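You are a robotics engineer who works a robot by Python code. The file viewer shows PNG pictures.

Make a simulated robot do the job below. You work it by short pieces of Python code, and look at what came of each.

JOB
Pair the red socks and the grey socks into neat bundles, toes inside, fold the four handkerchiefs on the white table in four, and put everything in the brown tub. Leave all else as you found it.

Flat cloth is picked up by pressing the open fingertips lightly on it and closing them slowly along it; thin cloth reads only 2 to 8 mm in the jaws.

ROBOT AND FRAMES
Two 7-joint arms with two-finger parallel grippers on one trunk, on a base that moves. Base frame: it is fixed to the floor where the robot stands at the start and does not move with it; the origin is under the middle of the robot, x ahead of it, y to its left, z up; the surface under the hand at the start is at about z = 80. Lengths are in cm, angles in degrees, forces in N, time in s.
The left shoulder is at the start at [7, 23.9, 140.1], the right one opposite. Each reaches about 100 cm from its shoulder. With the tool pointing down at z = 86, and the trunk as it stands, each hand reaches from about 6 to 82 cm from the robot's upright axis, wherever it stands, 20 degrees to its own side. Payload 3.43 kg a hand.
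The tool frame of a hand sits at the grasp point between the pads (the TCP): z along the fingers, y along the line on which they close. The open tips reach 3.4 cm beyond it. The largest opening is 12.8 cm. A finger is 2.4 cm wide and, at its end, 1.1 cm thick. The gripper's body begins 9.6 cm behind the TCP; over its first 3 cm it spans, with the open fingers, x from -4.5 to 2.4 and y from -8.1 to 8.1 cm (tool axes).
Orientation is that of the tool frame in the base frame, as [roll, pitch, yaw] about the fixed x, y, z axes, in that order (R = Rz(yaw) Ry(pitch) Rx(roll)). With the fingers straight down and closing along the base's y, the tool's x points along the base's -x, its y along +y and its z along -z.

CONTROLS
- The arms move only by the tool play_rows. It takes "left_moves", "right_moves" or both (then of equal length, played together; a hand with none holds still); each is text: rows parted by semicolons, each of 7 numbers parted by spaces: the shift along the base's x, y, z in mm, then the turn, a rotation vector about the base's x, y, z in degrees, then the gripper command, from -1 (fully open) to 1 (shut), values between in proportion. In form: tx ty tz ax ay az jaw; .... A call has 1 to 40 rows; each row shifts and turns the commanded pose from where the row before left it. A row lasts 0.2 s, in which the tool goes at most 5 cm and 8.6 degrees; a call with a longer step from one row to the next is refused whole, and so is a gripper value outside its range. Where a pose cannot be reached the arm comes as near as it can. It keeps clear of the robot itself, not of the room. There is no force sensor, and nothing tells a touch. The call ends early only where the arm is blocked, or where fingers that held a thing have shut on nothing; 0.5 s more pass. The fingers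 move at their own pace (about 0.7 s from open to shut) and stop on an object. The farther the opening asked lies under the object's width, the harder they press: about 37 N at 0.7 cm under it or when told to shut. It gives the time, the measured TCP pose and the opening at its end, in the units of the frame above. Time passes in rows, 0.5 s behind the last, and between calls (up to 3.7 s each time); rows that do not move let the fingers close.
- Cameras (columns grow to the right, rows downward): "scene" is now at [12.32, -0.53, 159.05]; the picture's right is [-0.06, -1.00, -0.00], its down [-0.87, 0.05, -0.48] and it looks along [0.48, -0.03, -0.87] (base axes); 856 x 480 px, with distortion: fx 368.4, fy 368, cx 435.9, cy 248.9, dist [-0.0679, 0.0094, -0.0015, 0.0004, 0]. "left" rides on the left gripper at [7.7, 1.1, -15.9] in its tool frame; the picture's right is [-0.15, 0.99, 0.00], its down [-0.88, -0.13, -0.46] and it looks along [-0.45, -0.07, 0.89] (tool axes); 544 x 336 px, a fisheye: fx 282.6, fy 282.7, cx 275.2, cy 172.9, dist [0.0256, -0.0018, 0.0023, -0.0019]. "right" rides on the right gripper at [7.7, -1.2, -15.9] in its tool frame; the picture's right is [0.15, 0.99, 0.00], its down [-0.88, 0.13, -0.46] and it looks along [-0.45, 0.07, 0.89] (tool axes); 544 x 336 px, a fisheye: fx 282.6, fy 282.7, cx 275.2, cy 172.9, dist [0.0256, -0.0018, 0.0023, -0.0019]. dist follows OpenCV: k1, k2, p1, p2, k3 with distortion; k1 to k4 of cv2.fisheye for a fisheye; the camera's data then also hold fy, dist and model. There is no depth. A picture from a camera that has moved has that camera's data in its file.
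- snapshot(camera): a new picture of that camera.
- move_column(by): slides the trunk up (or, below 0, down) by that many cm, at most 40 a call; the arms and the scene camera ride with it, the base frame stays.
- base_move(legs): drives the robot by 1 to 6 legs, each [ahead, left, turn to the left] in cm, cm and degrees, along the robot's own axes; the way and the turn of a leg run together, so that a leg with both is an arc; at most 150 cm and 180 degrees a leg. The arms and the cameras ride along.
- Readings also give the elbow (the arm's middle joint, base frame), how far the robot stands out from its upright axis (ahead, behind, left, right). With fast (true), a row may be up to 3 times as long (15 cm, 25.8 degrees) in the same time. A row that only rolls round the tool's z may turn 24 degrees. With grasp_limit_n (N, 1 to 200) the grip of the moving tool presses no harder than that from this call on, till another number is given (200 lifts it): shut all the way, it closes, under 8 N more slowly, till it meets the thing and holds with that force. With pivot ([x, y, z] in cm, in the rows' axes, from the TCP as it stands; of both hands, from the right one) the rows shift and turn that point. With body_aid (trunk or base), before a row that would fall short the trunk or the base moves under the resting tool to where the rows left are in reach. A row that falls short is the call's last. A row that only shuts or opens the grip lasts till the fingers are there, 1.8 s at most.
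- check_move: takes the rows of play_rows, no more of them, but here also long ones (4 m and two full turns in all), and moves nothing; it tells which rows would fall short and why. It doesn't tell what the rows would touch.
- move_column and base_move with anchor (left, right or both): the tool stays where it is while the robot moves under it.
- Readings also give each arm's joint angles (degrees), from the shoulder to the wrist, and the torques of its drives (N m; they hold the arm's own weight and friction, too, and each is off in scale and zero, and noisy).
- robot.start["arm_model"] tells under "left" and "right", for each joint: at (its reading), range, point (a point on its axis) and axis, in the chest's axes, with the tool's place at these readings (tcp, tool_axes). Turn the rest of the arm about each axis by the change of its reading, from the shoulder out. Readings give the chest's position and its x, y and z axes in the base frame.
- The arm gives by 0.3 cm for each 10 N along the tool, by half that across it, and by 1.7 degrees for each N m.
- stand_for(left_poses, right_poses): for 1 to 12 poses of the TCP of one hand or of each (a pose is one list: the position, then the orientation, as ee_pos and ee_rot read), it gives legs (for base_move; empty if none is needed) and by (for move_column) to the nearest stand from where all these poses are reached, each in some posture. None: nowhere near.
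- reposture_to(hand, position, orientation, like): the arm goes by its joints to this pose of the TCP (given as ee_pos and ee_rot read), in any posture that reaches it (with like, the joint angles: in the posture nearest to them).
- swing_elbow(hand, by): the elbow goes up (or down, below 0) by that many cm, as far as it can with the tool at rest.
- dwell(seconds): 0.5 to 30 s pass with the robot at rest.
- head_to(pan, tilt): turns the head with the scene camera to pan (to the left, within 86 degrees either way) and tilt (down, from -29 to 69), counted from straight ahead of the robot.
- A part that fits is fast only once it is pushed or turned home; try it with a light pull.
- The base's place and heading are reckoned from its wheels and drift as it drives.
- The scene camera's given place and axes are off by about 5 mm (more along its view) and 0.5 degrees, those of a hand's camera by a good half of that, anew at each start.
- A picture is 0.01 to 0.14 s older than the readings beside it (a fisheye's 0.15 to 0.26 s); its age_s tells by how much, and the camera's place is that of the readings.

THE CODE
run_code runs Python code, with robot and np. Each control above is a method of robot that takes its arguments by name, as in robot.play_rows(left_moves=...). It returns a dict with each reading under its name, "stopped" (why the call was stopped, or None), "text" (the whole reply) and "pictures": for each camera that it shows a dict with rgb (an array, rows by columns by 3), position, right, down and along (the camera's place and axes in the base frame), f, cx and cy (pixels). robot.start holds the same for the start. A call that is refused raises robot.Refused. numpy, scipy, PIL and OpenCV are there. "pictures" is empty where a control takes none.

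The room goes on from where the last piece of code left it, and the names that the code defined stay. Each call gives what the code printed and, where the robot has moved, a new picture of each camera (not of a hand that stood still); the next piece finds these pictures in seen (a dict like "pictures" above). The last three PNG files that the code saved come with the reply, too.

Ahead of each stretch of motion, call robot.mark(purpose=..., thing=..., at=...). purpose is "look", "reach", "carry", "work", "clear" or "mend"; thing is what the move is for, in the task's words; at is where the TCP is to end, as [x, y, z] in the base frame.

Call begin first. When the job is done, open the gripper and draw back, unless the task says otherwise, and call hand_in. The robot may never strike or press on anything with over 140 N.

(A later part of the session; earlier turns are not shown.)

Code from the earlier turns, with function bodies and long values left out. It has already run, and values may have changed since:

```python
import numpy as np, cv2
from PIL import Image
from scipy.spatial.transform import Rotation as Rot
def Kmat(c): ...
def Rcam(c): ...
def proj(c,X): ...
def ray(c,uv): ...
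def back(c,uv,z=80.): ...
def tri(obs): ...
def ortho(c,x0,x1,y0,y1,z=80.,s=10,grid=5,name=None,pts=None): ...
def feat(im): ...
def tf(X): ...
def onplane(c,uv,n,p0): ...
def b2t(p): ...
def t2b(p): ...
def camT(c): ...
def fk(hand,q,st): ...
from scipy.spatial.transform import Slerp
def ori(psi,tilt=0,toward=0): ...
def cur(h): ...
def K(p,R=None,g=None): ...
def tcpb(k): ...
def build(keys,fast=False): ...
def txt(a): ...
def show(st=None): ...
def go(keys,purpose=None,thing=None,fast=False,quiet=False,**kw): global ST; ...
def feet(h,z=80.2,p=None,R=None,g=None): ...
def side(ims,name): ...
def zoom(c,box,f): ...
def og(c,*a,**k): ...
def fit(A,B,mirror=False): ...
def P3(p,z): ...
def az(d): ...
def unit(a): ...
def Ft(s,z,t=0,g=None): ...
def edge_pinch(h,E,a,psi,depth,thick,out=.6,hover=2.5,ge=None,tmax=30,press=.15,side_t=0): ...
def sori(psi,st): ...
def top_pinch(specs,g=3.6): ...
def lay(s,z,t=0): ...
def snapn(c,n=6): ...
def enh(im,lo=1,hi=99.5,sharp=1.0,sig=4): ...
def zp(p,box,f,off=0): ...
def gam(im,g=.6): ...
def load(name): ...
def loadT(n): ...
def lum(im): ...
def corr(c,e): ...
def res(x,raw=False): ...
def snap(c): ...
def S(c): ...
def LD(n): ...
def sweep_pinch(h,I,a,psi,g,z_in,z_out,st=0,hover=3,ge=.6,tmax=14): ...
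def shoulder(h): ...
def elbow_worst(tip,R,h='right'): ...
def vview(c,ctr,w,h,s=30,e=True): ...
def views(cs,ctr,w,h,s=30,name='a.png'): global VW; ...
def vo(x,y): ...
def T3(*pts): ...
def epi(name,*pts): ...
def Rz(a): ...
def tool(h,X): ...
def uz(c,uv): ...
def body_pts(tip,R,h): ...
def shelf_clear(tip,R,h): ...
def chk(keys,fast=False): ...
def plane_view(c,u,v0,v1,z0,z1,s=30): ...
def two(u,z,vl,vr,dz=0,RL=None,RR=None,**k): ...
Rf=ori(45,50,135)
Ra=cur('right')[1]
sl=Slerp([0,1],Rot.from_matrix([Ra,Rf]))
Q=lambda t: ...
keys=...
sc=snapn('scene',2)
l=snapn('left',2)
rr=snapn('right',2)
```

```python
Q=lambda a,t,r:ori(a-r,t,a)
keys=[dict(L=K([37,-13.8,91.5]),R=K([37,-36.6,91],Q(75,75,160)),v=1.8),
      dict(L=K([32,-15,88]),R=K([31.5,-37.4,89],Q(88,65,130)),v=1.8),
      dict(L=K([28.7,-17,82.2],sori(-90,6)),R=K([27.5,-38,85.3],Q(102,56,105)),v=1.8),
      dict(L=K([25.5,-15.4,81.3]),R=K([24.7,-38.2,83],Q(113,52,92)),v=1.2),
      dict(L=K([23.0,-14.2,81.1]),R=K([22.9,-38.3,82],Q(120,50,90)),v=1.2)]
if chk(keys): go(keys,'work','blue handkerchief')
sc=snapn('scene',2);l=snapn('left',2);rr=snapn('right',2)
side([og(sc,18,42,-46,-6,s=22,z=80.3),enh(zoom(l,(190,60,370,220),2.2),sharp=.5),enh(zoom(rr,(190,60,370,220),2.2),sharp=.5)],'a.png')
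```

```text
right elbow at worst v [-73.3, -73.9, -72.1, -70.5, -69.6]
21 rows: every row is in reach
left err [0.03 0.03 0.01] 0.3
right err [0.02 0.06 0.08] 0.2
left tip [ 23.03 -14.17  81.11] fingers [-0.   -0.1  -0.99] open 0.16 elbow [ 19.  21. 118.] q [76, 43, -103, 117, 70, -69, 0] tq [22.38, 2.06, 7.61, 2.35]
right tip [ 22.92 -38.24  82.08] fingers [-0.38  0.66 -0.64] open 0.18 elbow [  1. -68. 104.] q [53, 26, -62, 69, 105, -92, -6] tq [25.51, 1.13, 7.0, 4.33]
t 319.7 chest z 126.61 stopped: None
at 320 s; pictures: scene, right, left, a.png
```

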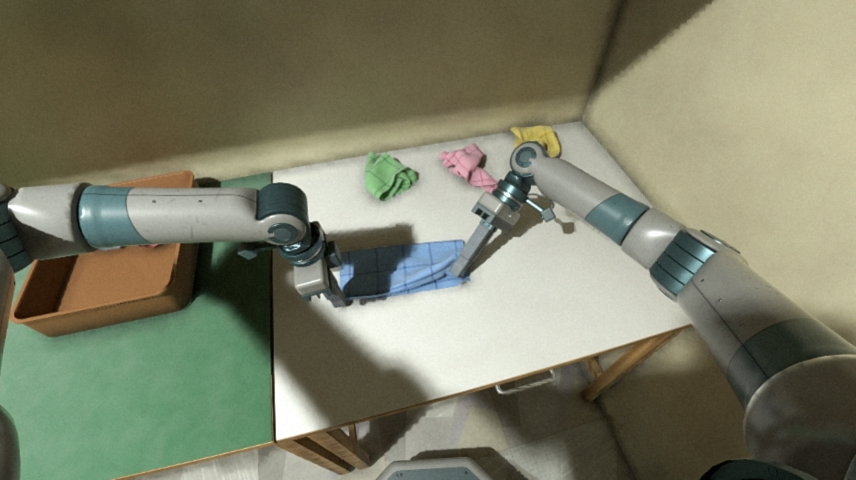

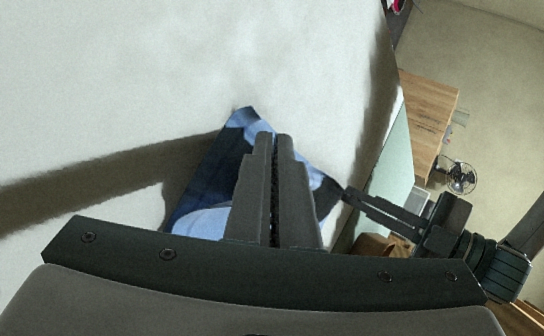

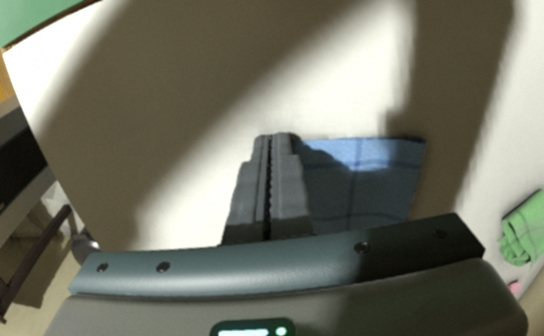

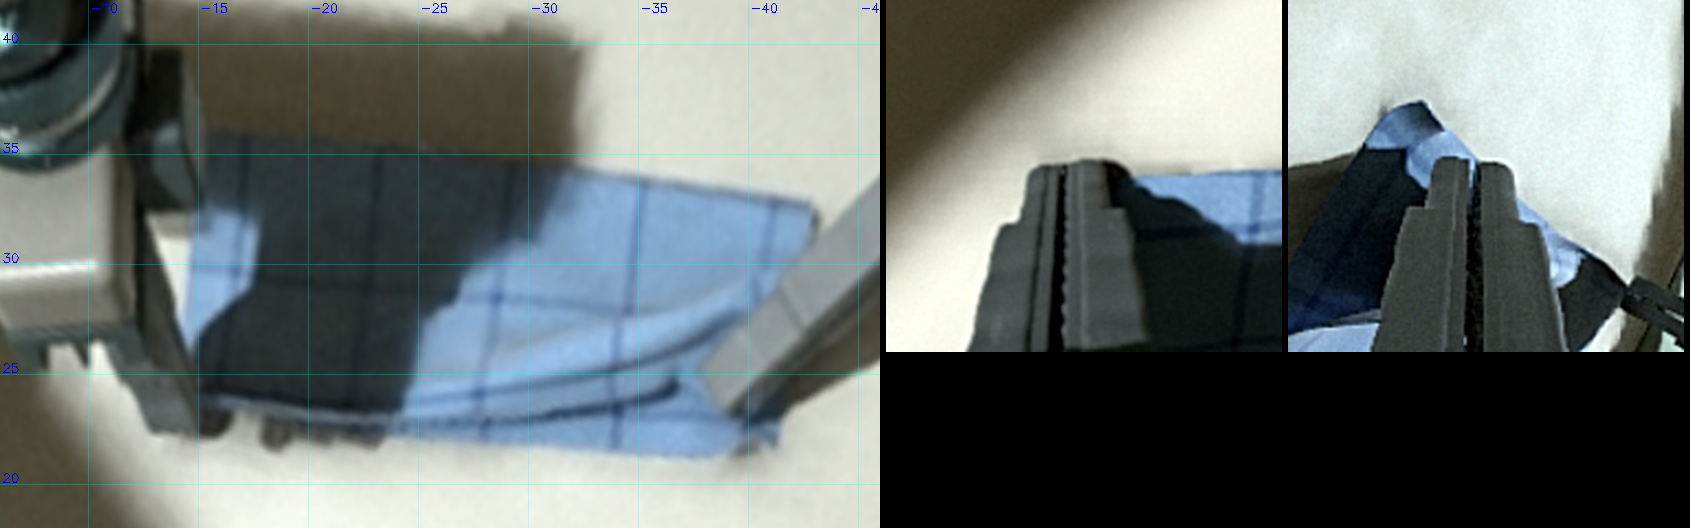

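```python
pl,Rl=cur('left');pr,Rr=cur('right')
keys=[dict(R=K(pr+[-.5,-.3,0])),dict(L=K(pl,None,1.4),R=K(pr+[-.5,-.3,.3],None,1.6),n=2),
      dict(L=K(pl+[-2.5,1.5,0]),R=K(pr+[-3.5,-4,.3]),v=1.2),
      dict(L=K([24,-8,88],ori(-45),4),R=K([22,-47,87],Q(100,25,60),4),v=3),
      dict(L=K([28,-5,90],ori(-10)),R=K([26,-48,89],ori(20,0,0)),v=3)]
if chk(keys): go(keys,'clear','blue handkerchief')
sc=snapn('scene',3);l=snapn('left',2);rr=snapn('right',2)
side([enh(og(sc,16,42,-48,-8,s=36,z=80.4),hi=70,sharp=.5)],'a.png')
```

```text
right elbow at worst v [-70.1, -70.2, -73.8, -78.9, -73.6]
18 rows: every row is in reach
left err [-0.05  0.04 -0.07] 0.6
right err [ 0.03 -0.01  0.01] 0.2
left tip [27.95 -4.96 89.93] fingers [-0.01  0.   -1.  ] open 3.98 elbow [ 17.  27. 122.] q [81, 52, -94, 116, 80, -83, 66] tq [21.77, 1.16, 8.59, 0.82]
right tip [ 26.03 -48.01  89.01] fingers [ 0. -0. -1.] open 3.98 elbow [  3. -72. 112.] q [66, 32, -71, 101, 70, -99, 32] tq [24.94, 0.49, 8.55, 2.4]
t 323.8 chest z 126.74 stopped: None
at 324 s; pictures: scene, right, left, a.png
```

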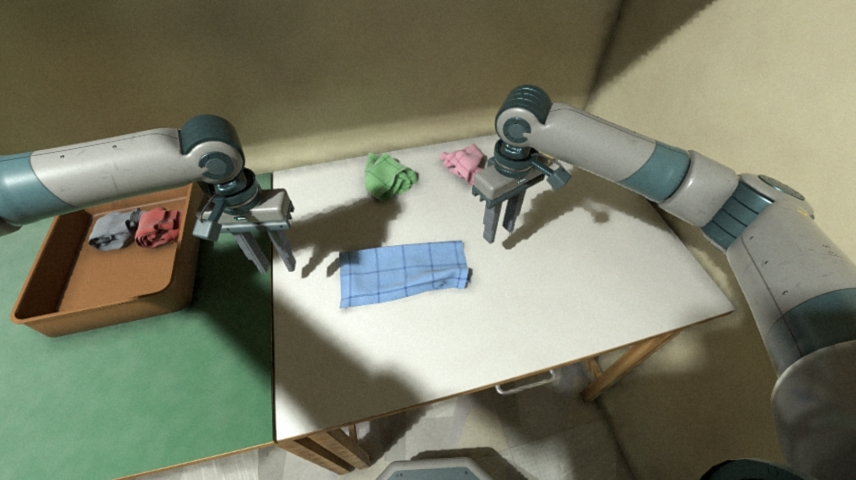

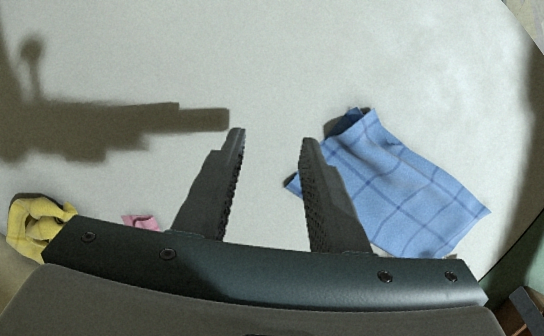

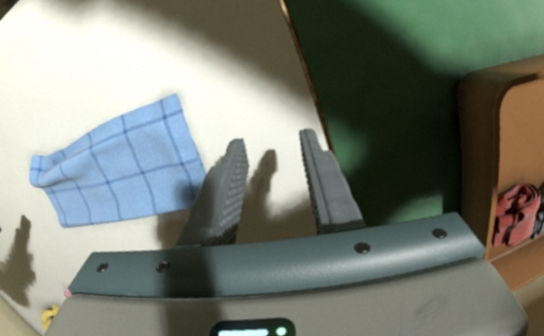

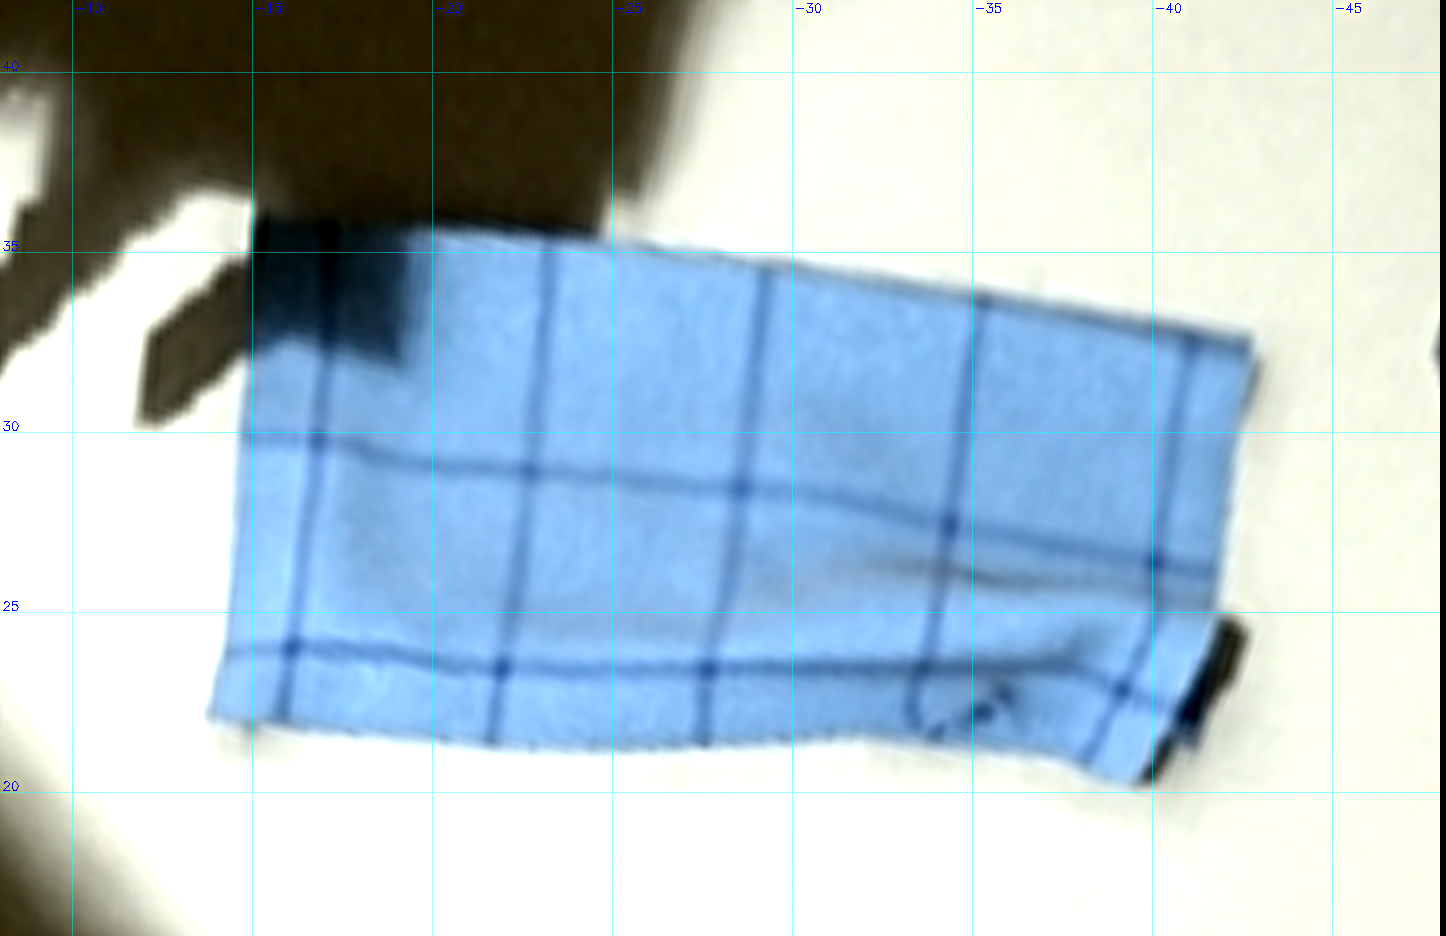

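```python
def end_pinch(H,E,a,psi,s0=.9,g=3.0,z=80.08,hover=1.4,st=0):
    "both fingertips on the cloth; the outer pad starts s0 inside the edge point E, the inner pad stays put"
    E=np.array(E,float);d=unit(a);R=sori(psi,st);z=z+abs(np.sin(np.radians(st)))*1.1
    return [{H:K(P3(E+d*(s0+g/2),z+hover),R,g),'v':3.5},{H:K(P3(E+d*(s0+g/2),z)),'n':2},
            {H:K(P3(E+d*(s0+g-.3),z),None,.6),'n':int(np.ceil((g-.6)/.55))},{H:K(None,None,0),'n':1}]
keys=end_pinch('L',[28.8,-14.65],-95,-5)
keys[0]['R']=K([36,-62,92],ori(45,12,0),8)
if chk(keys): go(keys,'reach','blue handkerchief',who='left')
sc=snapn('scene',2);l=snapn('left',2)
side([enh(zoom(sc,(300,220,490,330),4.5),sharp=.5),enh(zoom(l,(160,20,380,240),3),sharp=.5)],'a.png')
```

```text
right elbow at worst v [-77.5]
13 rows: every row is in reach
left err [-0.02 -0.04  0.1 ] 0.1
right err [-0.02 -0.06 -0.02] 0.3
left tip [ 28.46 -18.27  80.18] fingers [ 0. -0. -1.] open 0.0 elbow [ 22.  14. 115.] q [73, 33, -97, 103, 72, -78, 79] tq [23.71, 0.15, 7.56, 1.81]
right tip [ 35.98 -62.06  91.98] fingers [ 0.21  0.   -0.98] open 7.98 elbow [ -0. -77. 116.] q [70, 40, -70, 87, 68, -86, -14] tq [25.57, 2.18, 8.98, 2.27]
t 327.1 chest z 126.68 stopped: None
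at 327 s; pictures: scene, right, left, a.png
```

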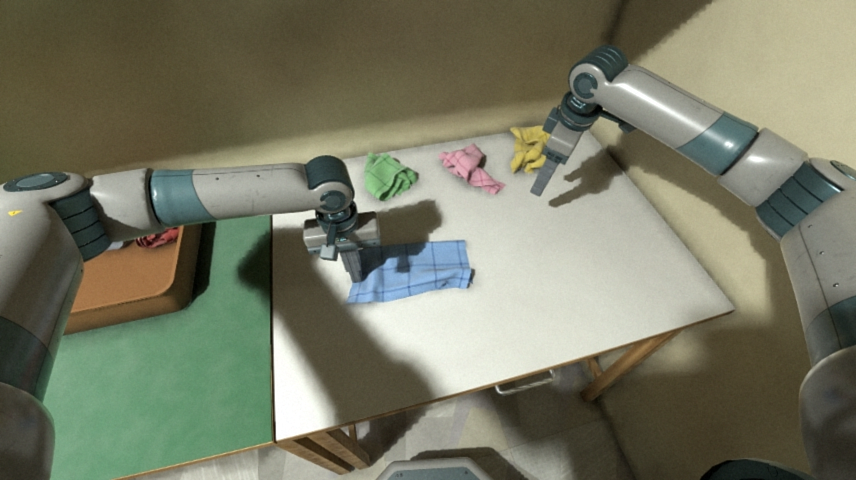

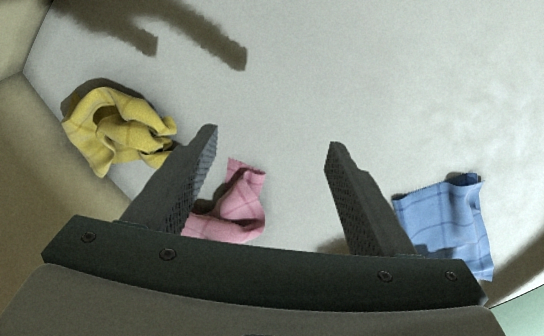

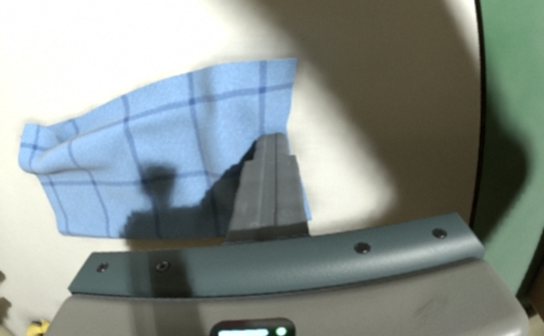

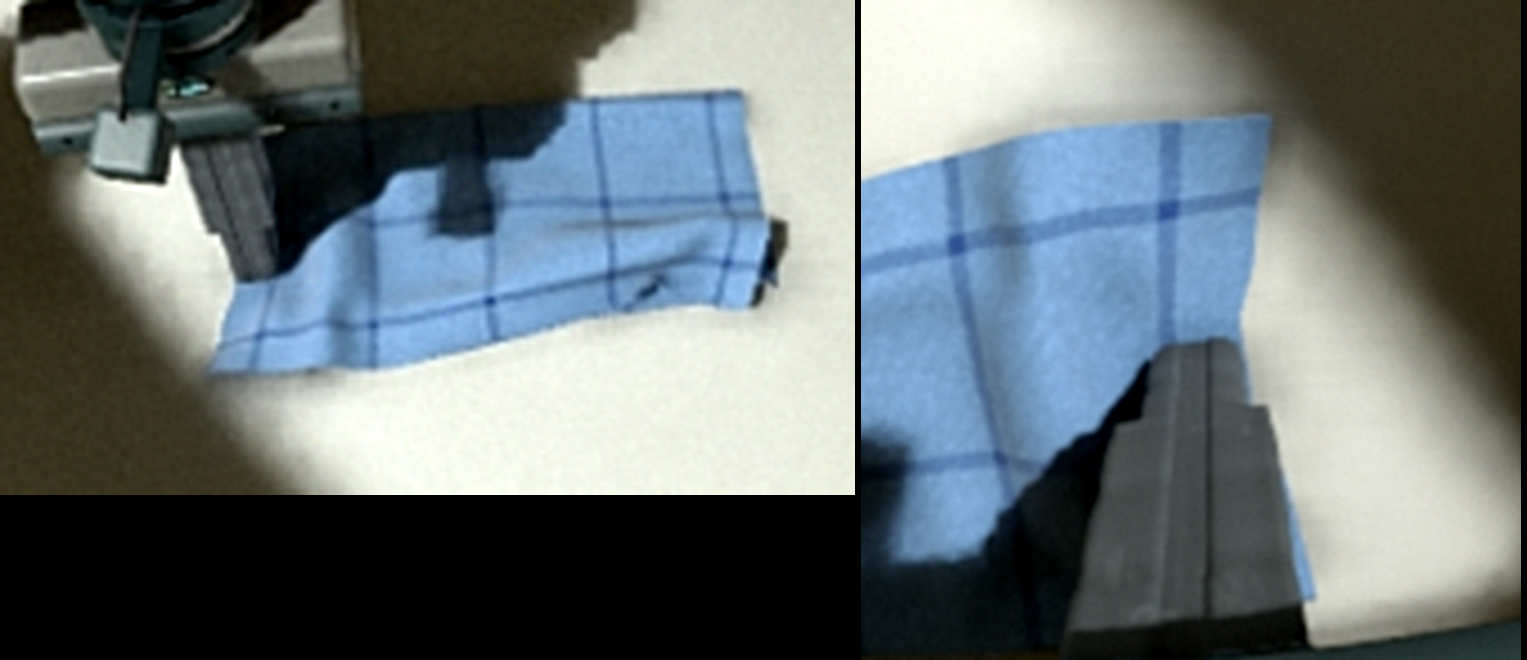

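```python
keys=[dict(L=K([28.45,-18.6,81.3],None,1.5),v=1.3)]+end_pinch('L',[28.6,-17.0],-95,-5,s0=.9,g=4.0,z=79.8,hover=1.5)
go(keys,'mend','blue handkerchief')
sc=snapn('scene',2);l=snapn('left',2)
side([enh(zoom(sc,(300,220,490,330),4.5),sharp=.5),enh(zoom(l,(160,20,380,240),3),sharp=.5)],'a.png')
```

```text
left err [ 0.08 -0.07  0.36] 0.5
left tip [ 28.28 -21.66  80.16] fingers [ 0.01 -0.01 -1.  ] open 0.62 elbow [ 22.  11. 115.] q [73, 29, -97, 100, 72, -78, 81] tq [21.08, -0.08, 5.63, 1.04]
right tip [ 35.97 -62.04  92.01] fingers [ 0.21  0.   -0.98] open 7.98 elbow [ -0. -77. 116.] q [71, 40, -71, 87, 69, -85, -14] tq [25.32, 1.89, 9.02, 2.21]
t 335.1 chest z 126.7 stopped: None
at 335 s; pictures: scene, left, a.png
```

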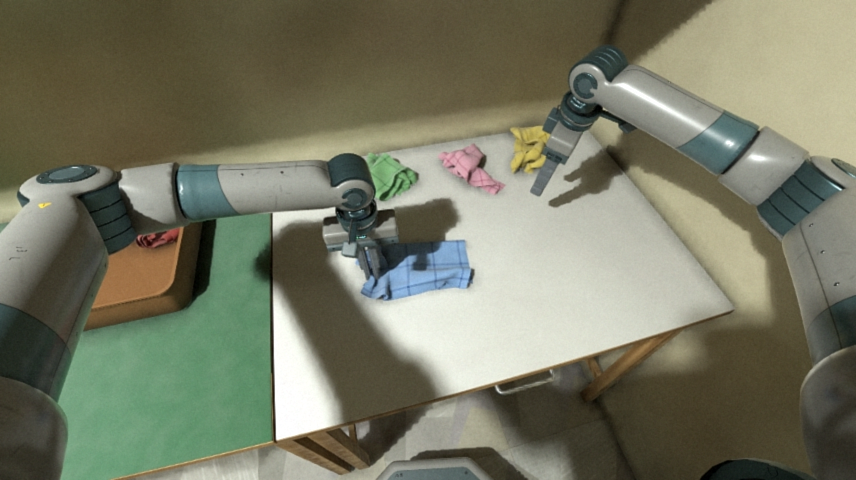

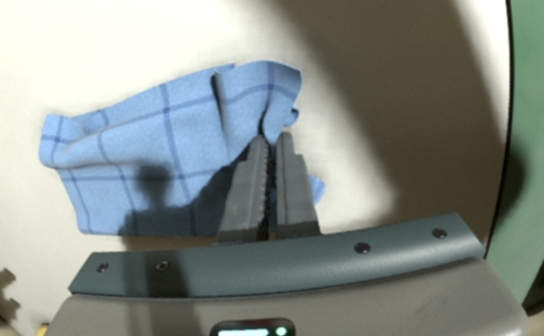

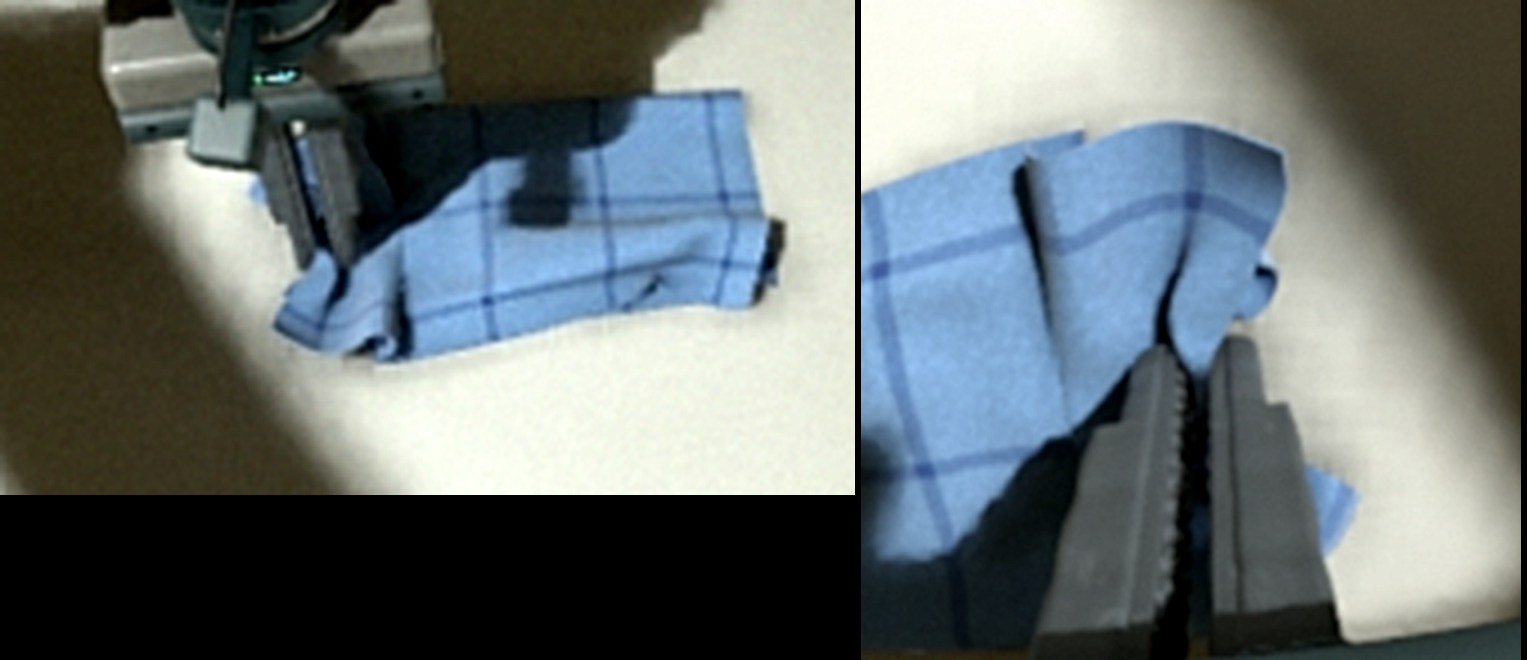

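```python
def Lf(v,z,t,g=None,u0=28.3,v0=-21.7,a=-95): return K([u0+(v0-v)/np.tan(np.radians(-a)),v,z],ori(a+90,t,a),g)
keys=[dict(L=Lf(-22.3,84,0),v=1.8),dict(L=Lf(-26.5,89,-6),v=1.8),dict(L=Lf(-32,87,-16),v=1.8),dict(L=Lf(-35.6,81.8,-25),v=1.5)]
print([np.round(k['L'][0],1) for k in keys])
if chk(keys): go(keys,'work','blue handkerchief')
sc=snapn('scene',2);l=snapn('left',2);rr=snapn('right',2)
side([enh(zoom(sc,(370,220,500,330),4.5),sharp=.5),enh(zoom(l,(160,10,380,240),2.6),sharp=.5),enh(zoom(rr,(390,150,520,290),3.4),sharp=.5)],'a.png')
```

```text
[array([ 28.2, -22.3,  84. ]), array([ 27.9, -26.5,  89. ]), array([ 27.4, -32. ,  87. ]), array([ 27.1, -35.6,  81.8])]
16 rows: every row is in reach
left err [-0.12  0.06 -0.43] 0.5
left tip [ 26.97 -35.54  81.37] fingers [ 0.03  0.43 -0.9 ] open 0.25 elbow [ 20. -15. 116.] q [76, -7, -104, 66, 79, -98, 82] tq [27.04, -2.42, 7.71, 0.51]
right tip [ 35.99 -62.1   91.97] fingers [ 0.21  0.   -0.98] open 7.98 elbow [ -0. -77. 116.] q [71, 40, -71, 87, 69, -85, -13] tq [25.65, 2.73, 9.25, 2.2]
t 339.6 chest z 126.73 stopped: None
at 340 s; pictures: scene, left, a.png
```

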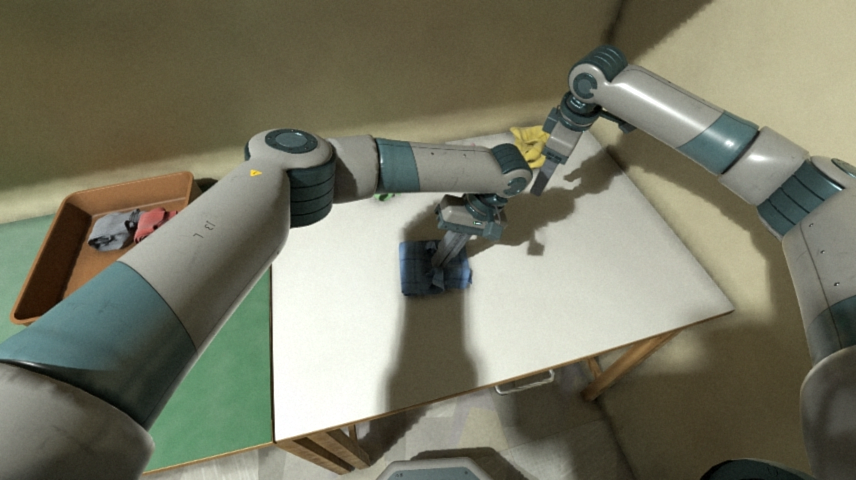

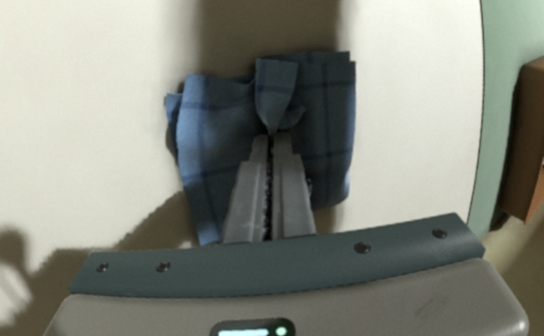

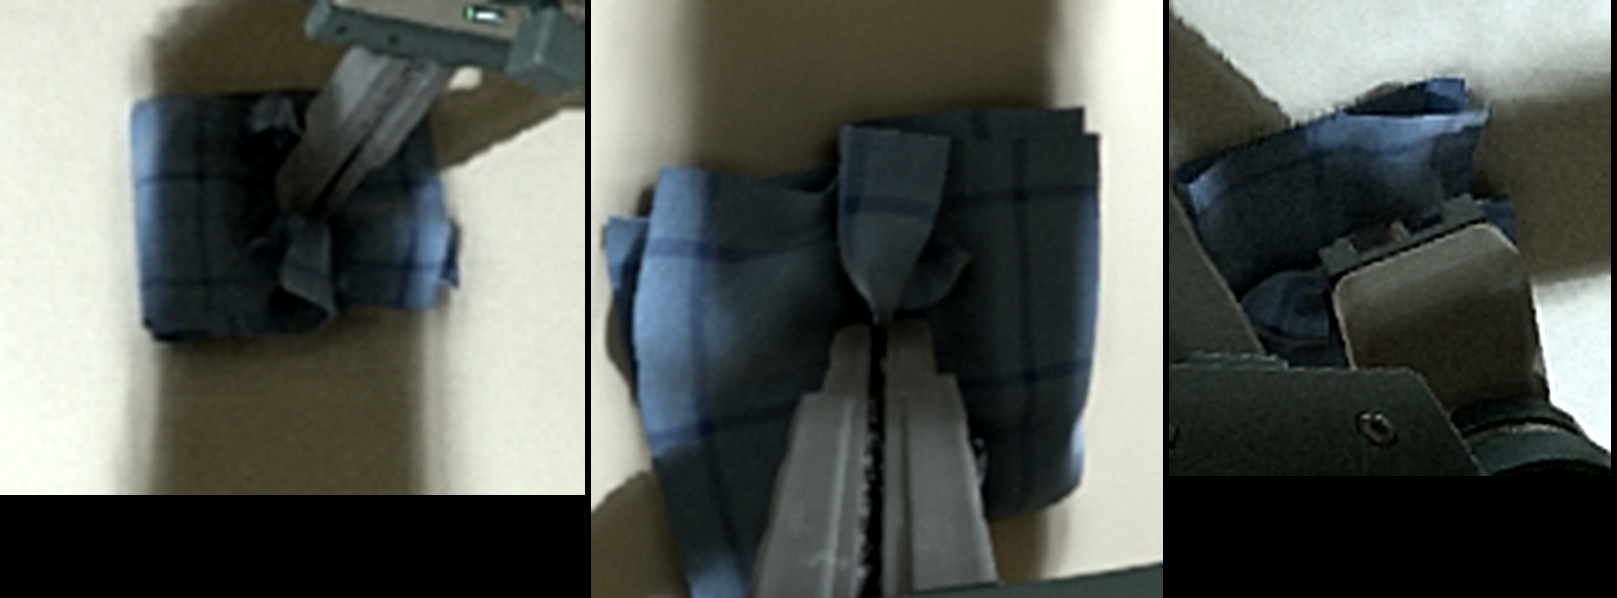

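```python
keys=[dict(L=Lf(-36,82,-20,2.4),n=2),dict(L=Lf(-37,85.5,-10,5),v=1.5),dict(L=Lf(-33,86.5,0,9),v=2)]
if chk(keys): go(keys,'clear','blue handkerchief')
sc=snapn('scene',3);l=snapn('left',3)
side([enh(gam(og(c,16,38,-46,-23,s=33,z=81)),hi=75,sharp=.6) for c in(sc,l)],'a.png')
```

```text
8 rows: every row is in reach
left err [ 0.02 -0.03  0.01] 0.5
left tip [ 27.33 -33.03  86.51] fingers [ 0.   -0.01 -1.  ] open 8.95 elbow [ 24.   1. 118.] q [78, 15, -94, 93, 78, -84, 86] tq [26.53, -0.95, 9.41, 0.75]
right tip [ 35.98 -62.12  91.96] fingers [ 0.21  0.   -0.98] open 7.98 elbow [ -0. -77. 116.] q [71, 40, -71, 87, 69, -85, -14] tq [25.39, 2.28, 9.06, 2.22]
t 341.7 chest z 126.76 stopped: None
at 342 s; pictures: scene, left, a.png
```

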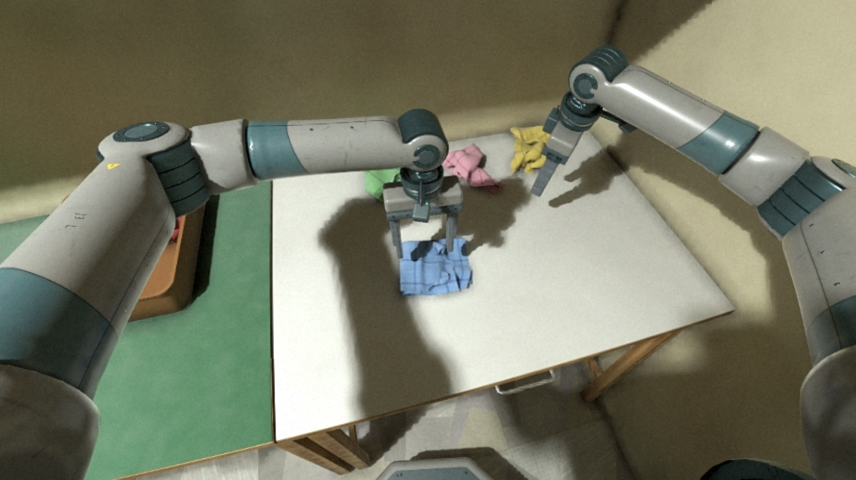

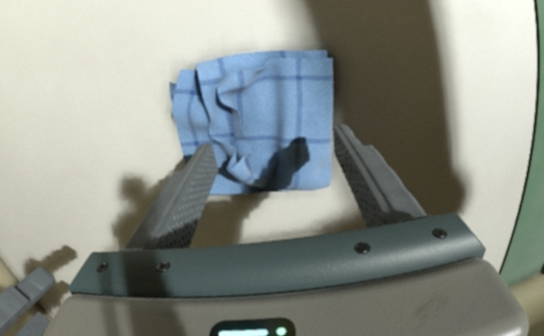

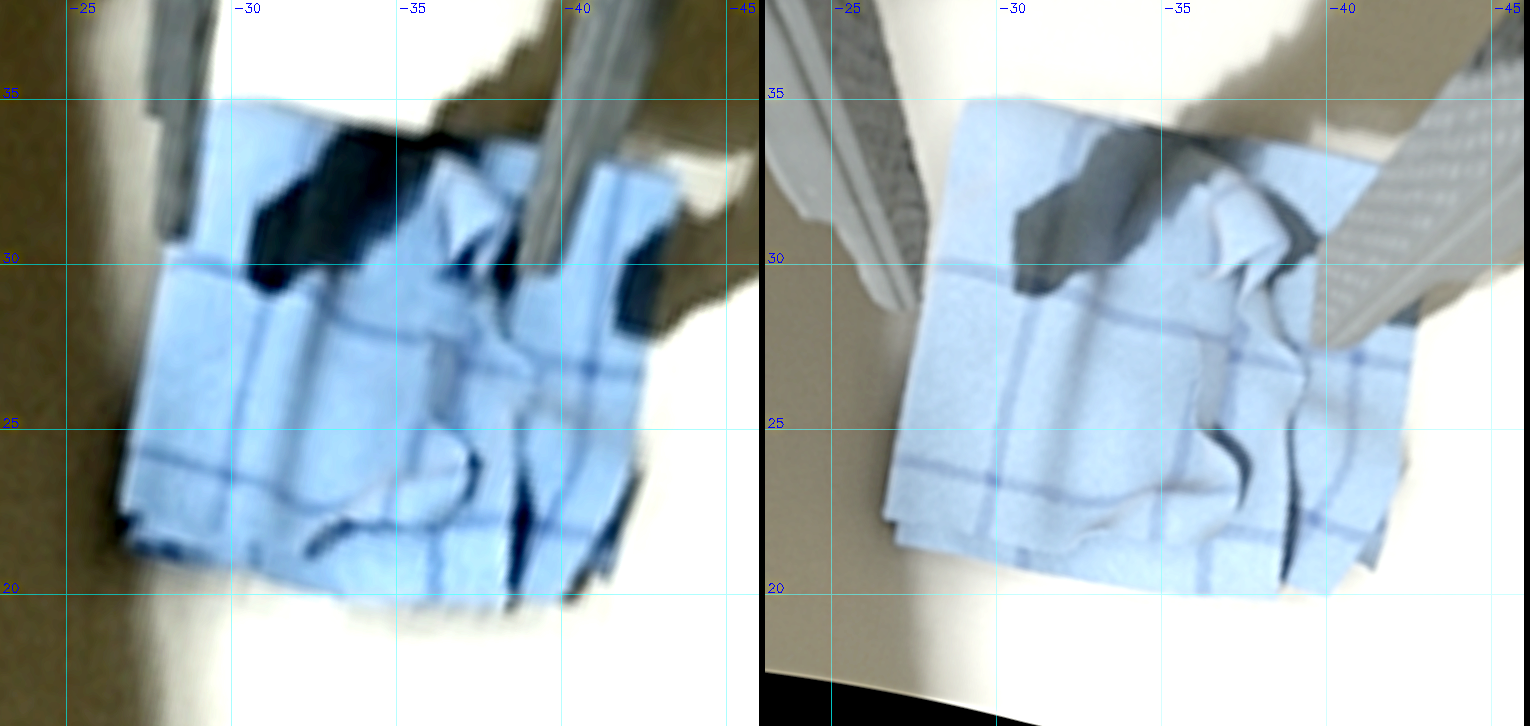

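```python
keys=sweep_pinch('left',[28.0,-34.2],84,-6,6.0,80.3,80.8,hover=2.5,tmax=9)
if chk(keys): go(keys,'mend','blue handkerchief')
sc=snapn('scene',2);l=snapn('left',2)
side([enh(gam(zoom(sc,(370,220,500,330),5.5)),sharp=.5),enh(gam(zoom(l,(150,10,380,240),3)),sharp=.5)],'a.png')
```

```text
16 rows: every row is in reach
left err [-0.02  0.05  0.04] 0.2
left tip [ 27.95 -34.45  80.56] fingers [-0.02 -0.15 -0.99] open 0.16 elbow [ 23.   3. 113.] q [72, 17, -93, 91, 74, -73, 80] tq [26.24, -0.35, 8.09, 2.29]
right tip [ 36.   -62.1   91.96] fingers [ 0.21  0.   -0.98] open 7.98 elbow [ -0. -77. 116.] q [71, 40, -71, 87, 69, -85, -13] tq [25.59, 1.72, 8.83, 2.0]
t 345.5 chest z 126.65 stopped: None
at 346 s; pictures: scene, left, a.png
```

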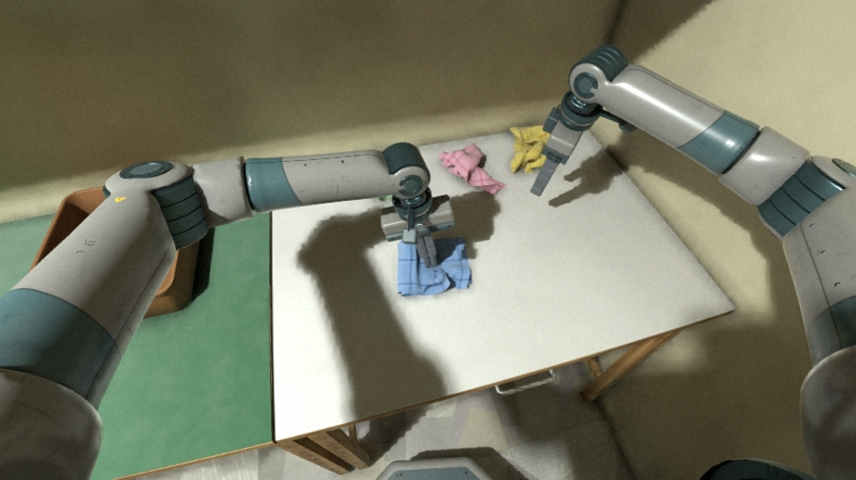

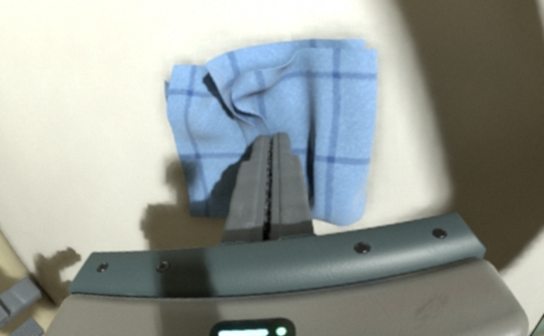

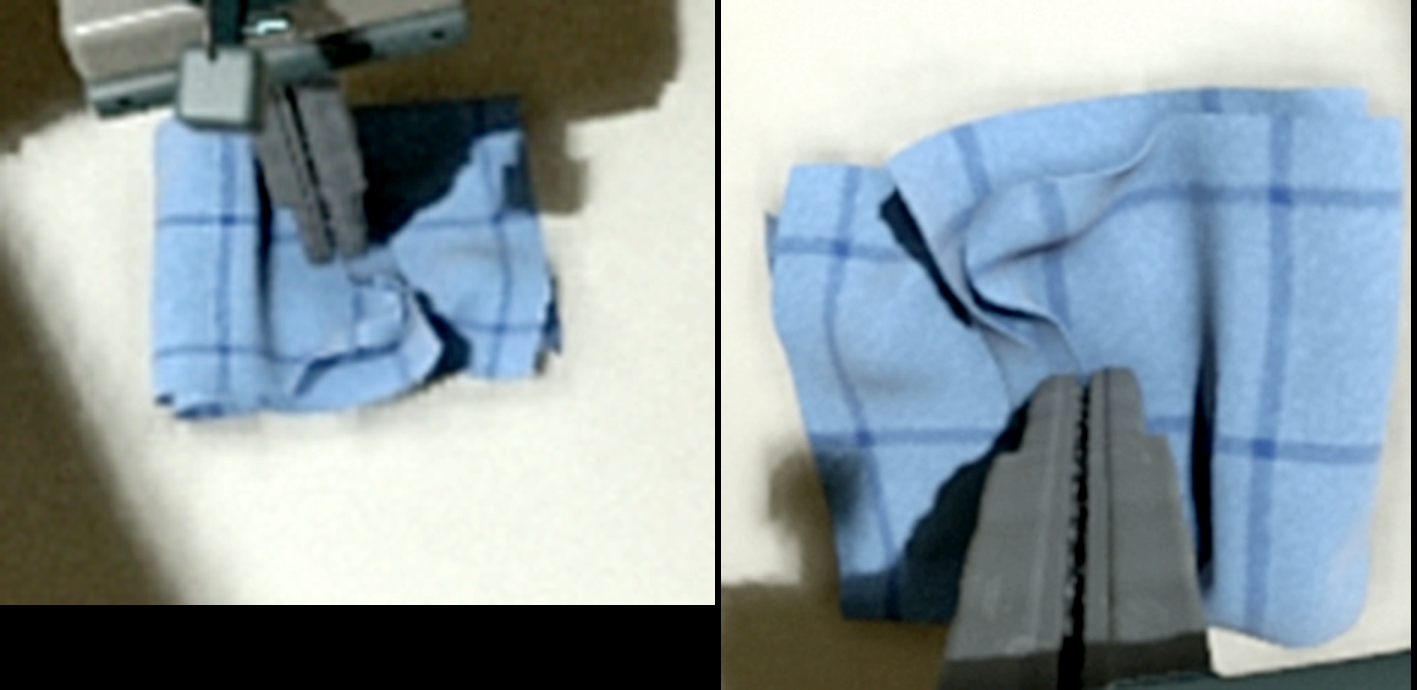

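```python
show()
import inspect
```

```text
left tip [ 27.95 -34.45  80.56] fingers [-0.02 -0.15 -0.99] open 0.16 elbow [ 23.   3. 113.] q [72, 17, -93, 91, 74, -73, 80] tq [26.24, -0.35, 8.09, 2.29]
right tip [ 36.   -62.1   91.96] fingers [ 0.21  0.   -0.98] open 7.98 elbow [ -0. -77. 116.] q [71, 40, -71, 87, 69, -85, -13] tq [25.59, 1.72, 8.83, 2.0]
t 345.5 chest z 126.65 stopped: None
at 346 s; pictures: none, as the robot has not moved
```

```python
cs=snap('scene');cl=snap('left');cr=snap('right')
side([zoom(cl,(0,0,544,336),2)],'a.png')
side([og(cs,10,45,-55,-15,s=20),og(cl,10,45,-55,-15,s=20)],'b.png')
Image.fromarray(cs['rgb']).resize((1712,960),Image.LANCZOS).save('c.png')
```

```text
at 346 s; pictures: a.png, b.png, c.png
```

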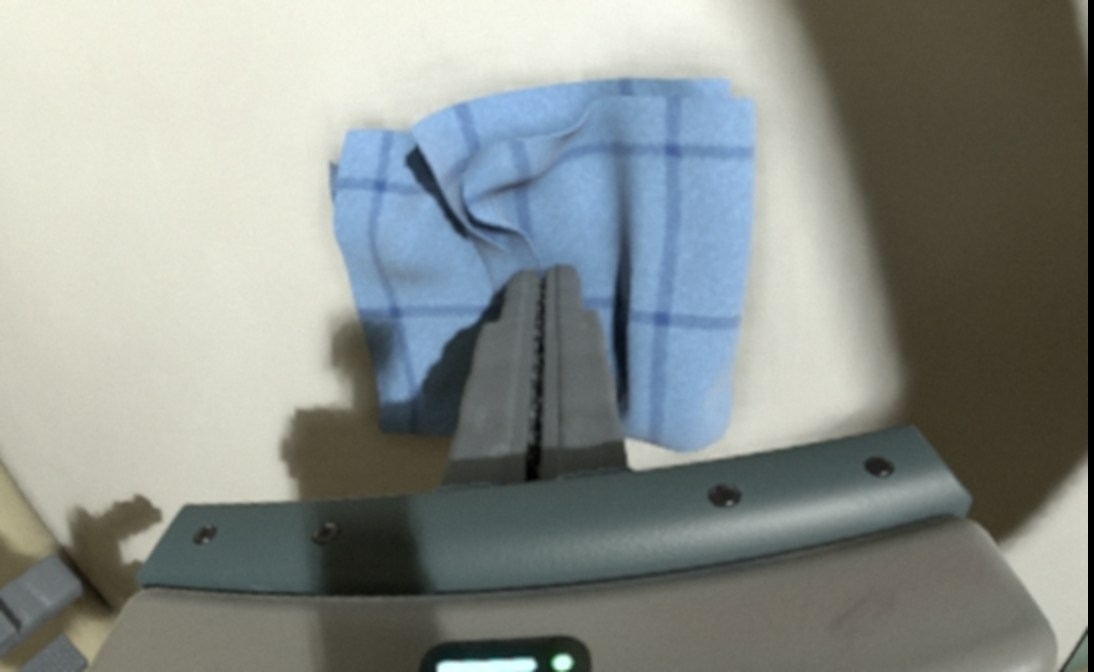

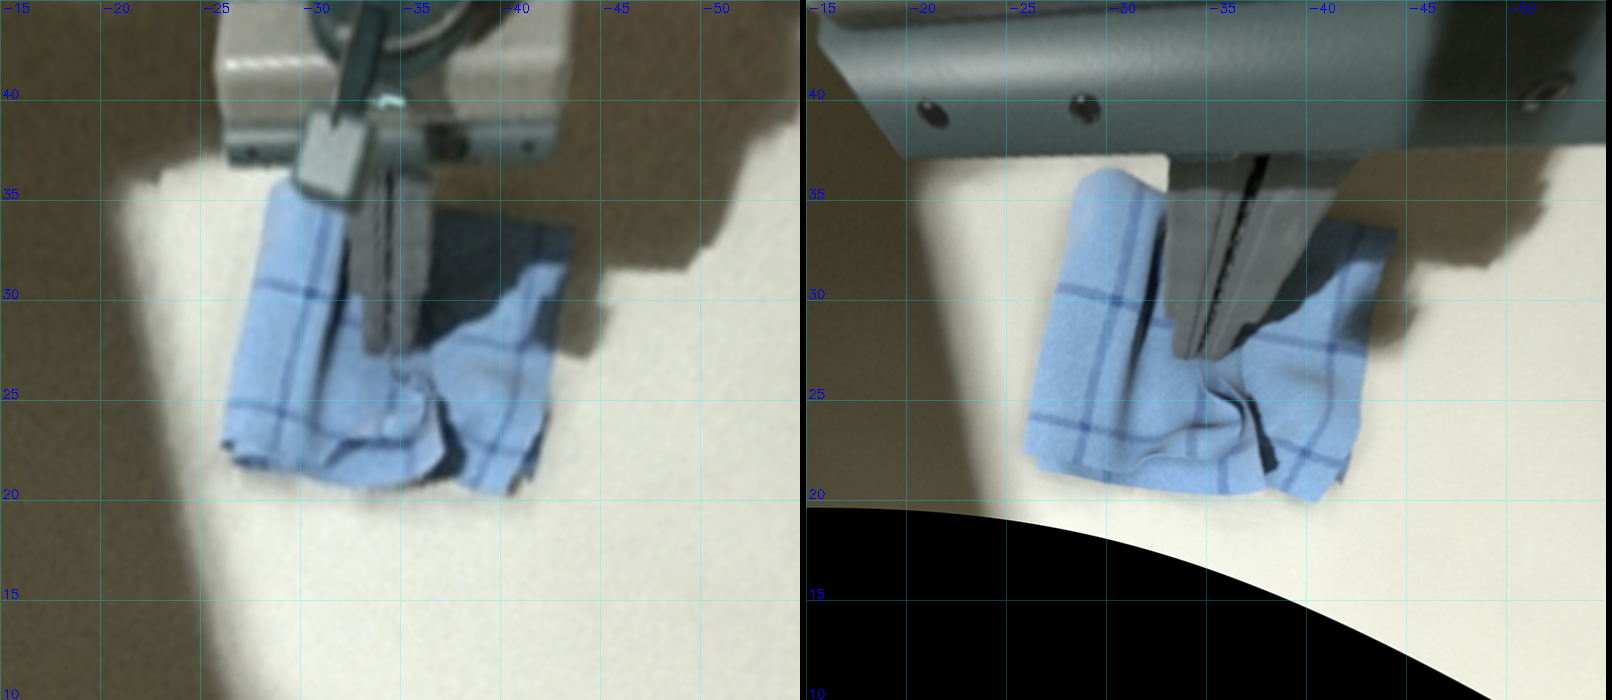

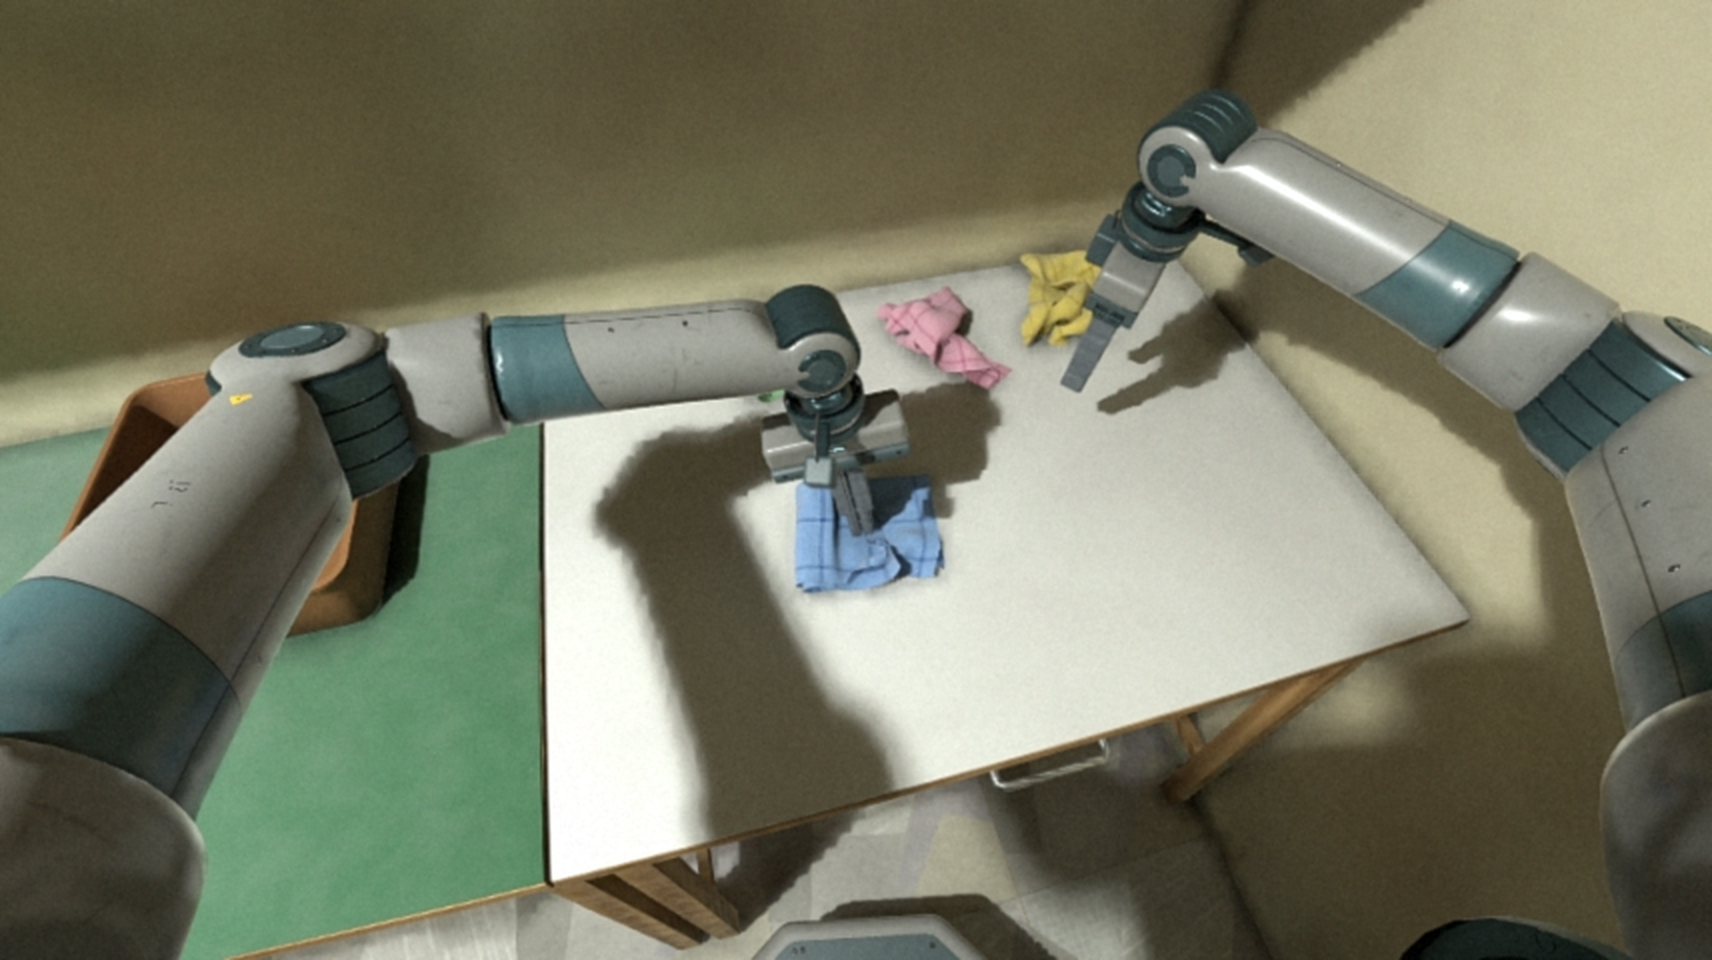

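```python
cl=snapn('left',6);cs=snapn('scene',6);cr=snapn('right',4)
side([zoom(cl,(160,30,390,240),5)],'a.png')
side([zoom(cs,(385,225,485,305),10)],'b.png')
side([zoom(cr,(0,0,544,336),2)],'c.png')
```

```text
at 346 s; pictures: a.png, b.png, c.png
```

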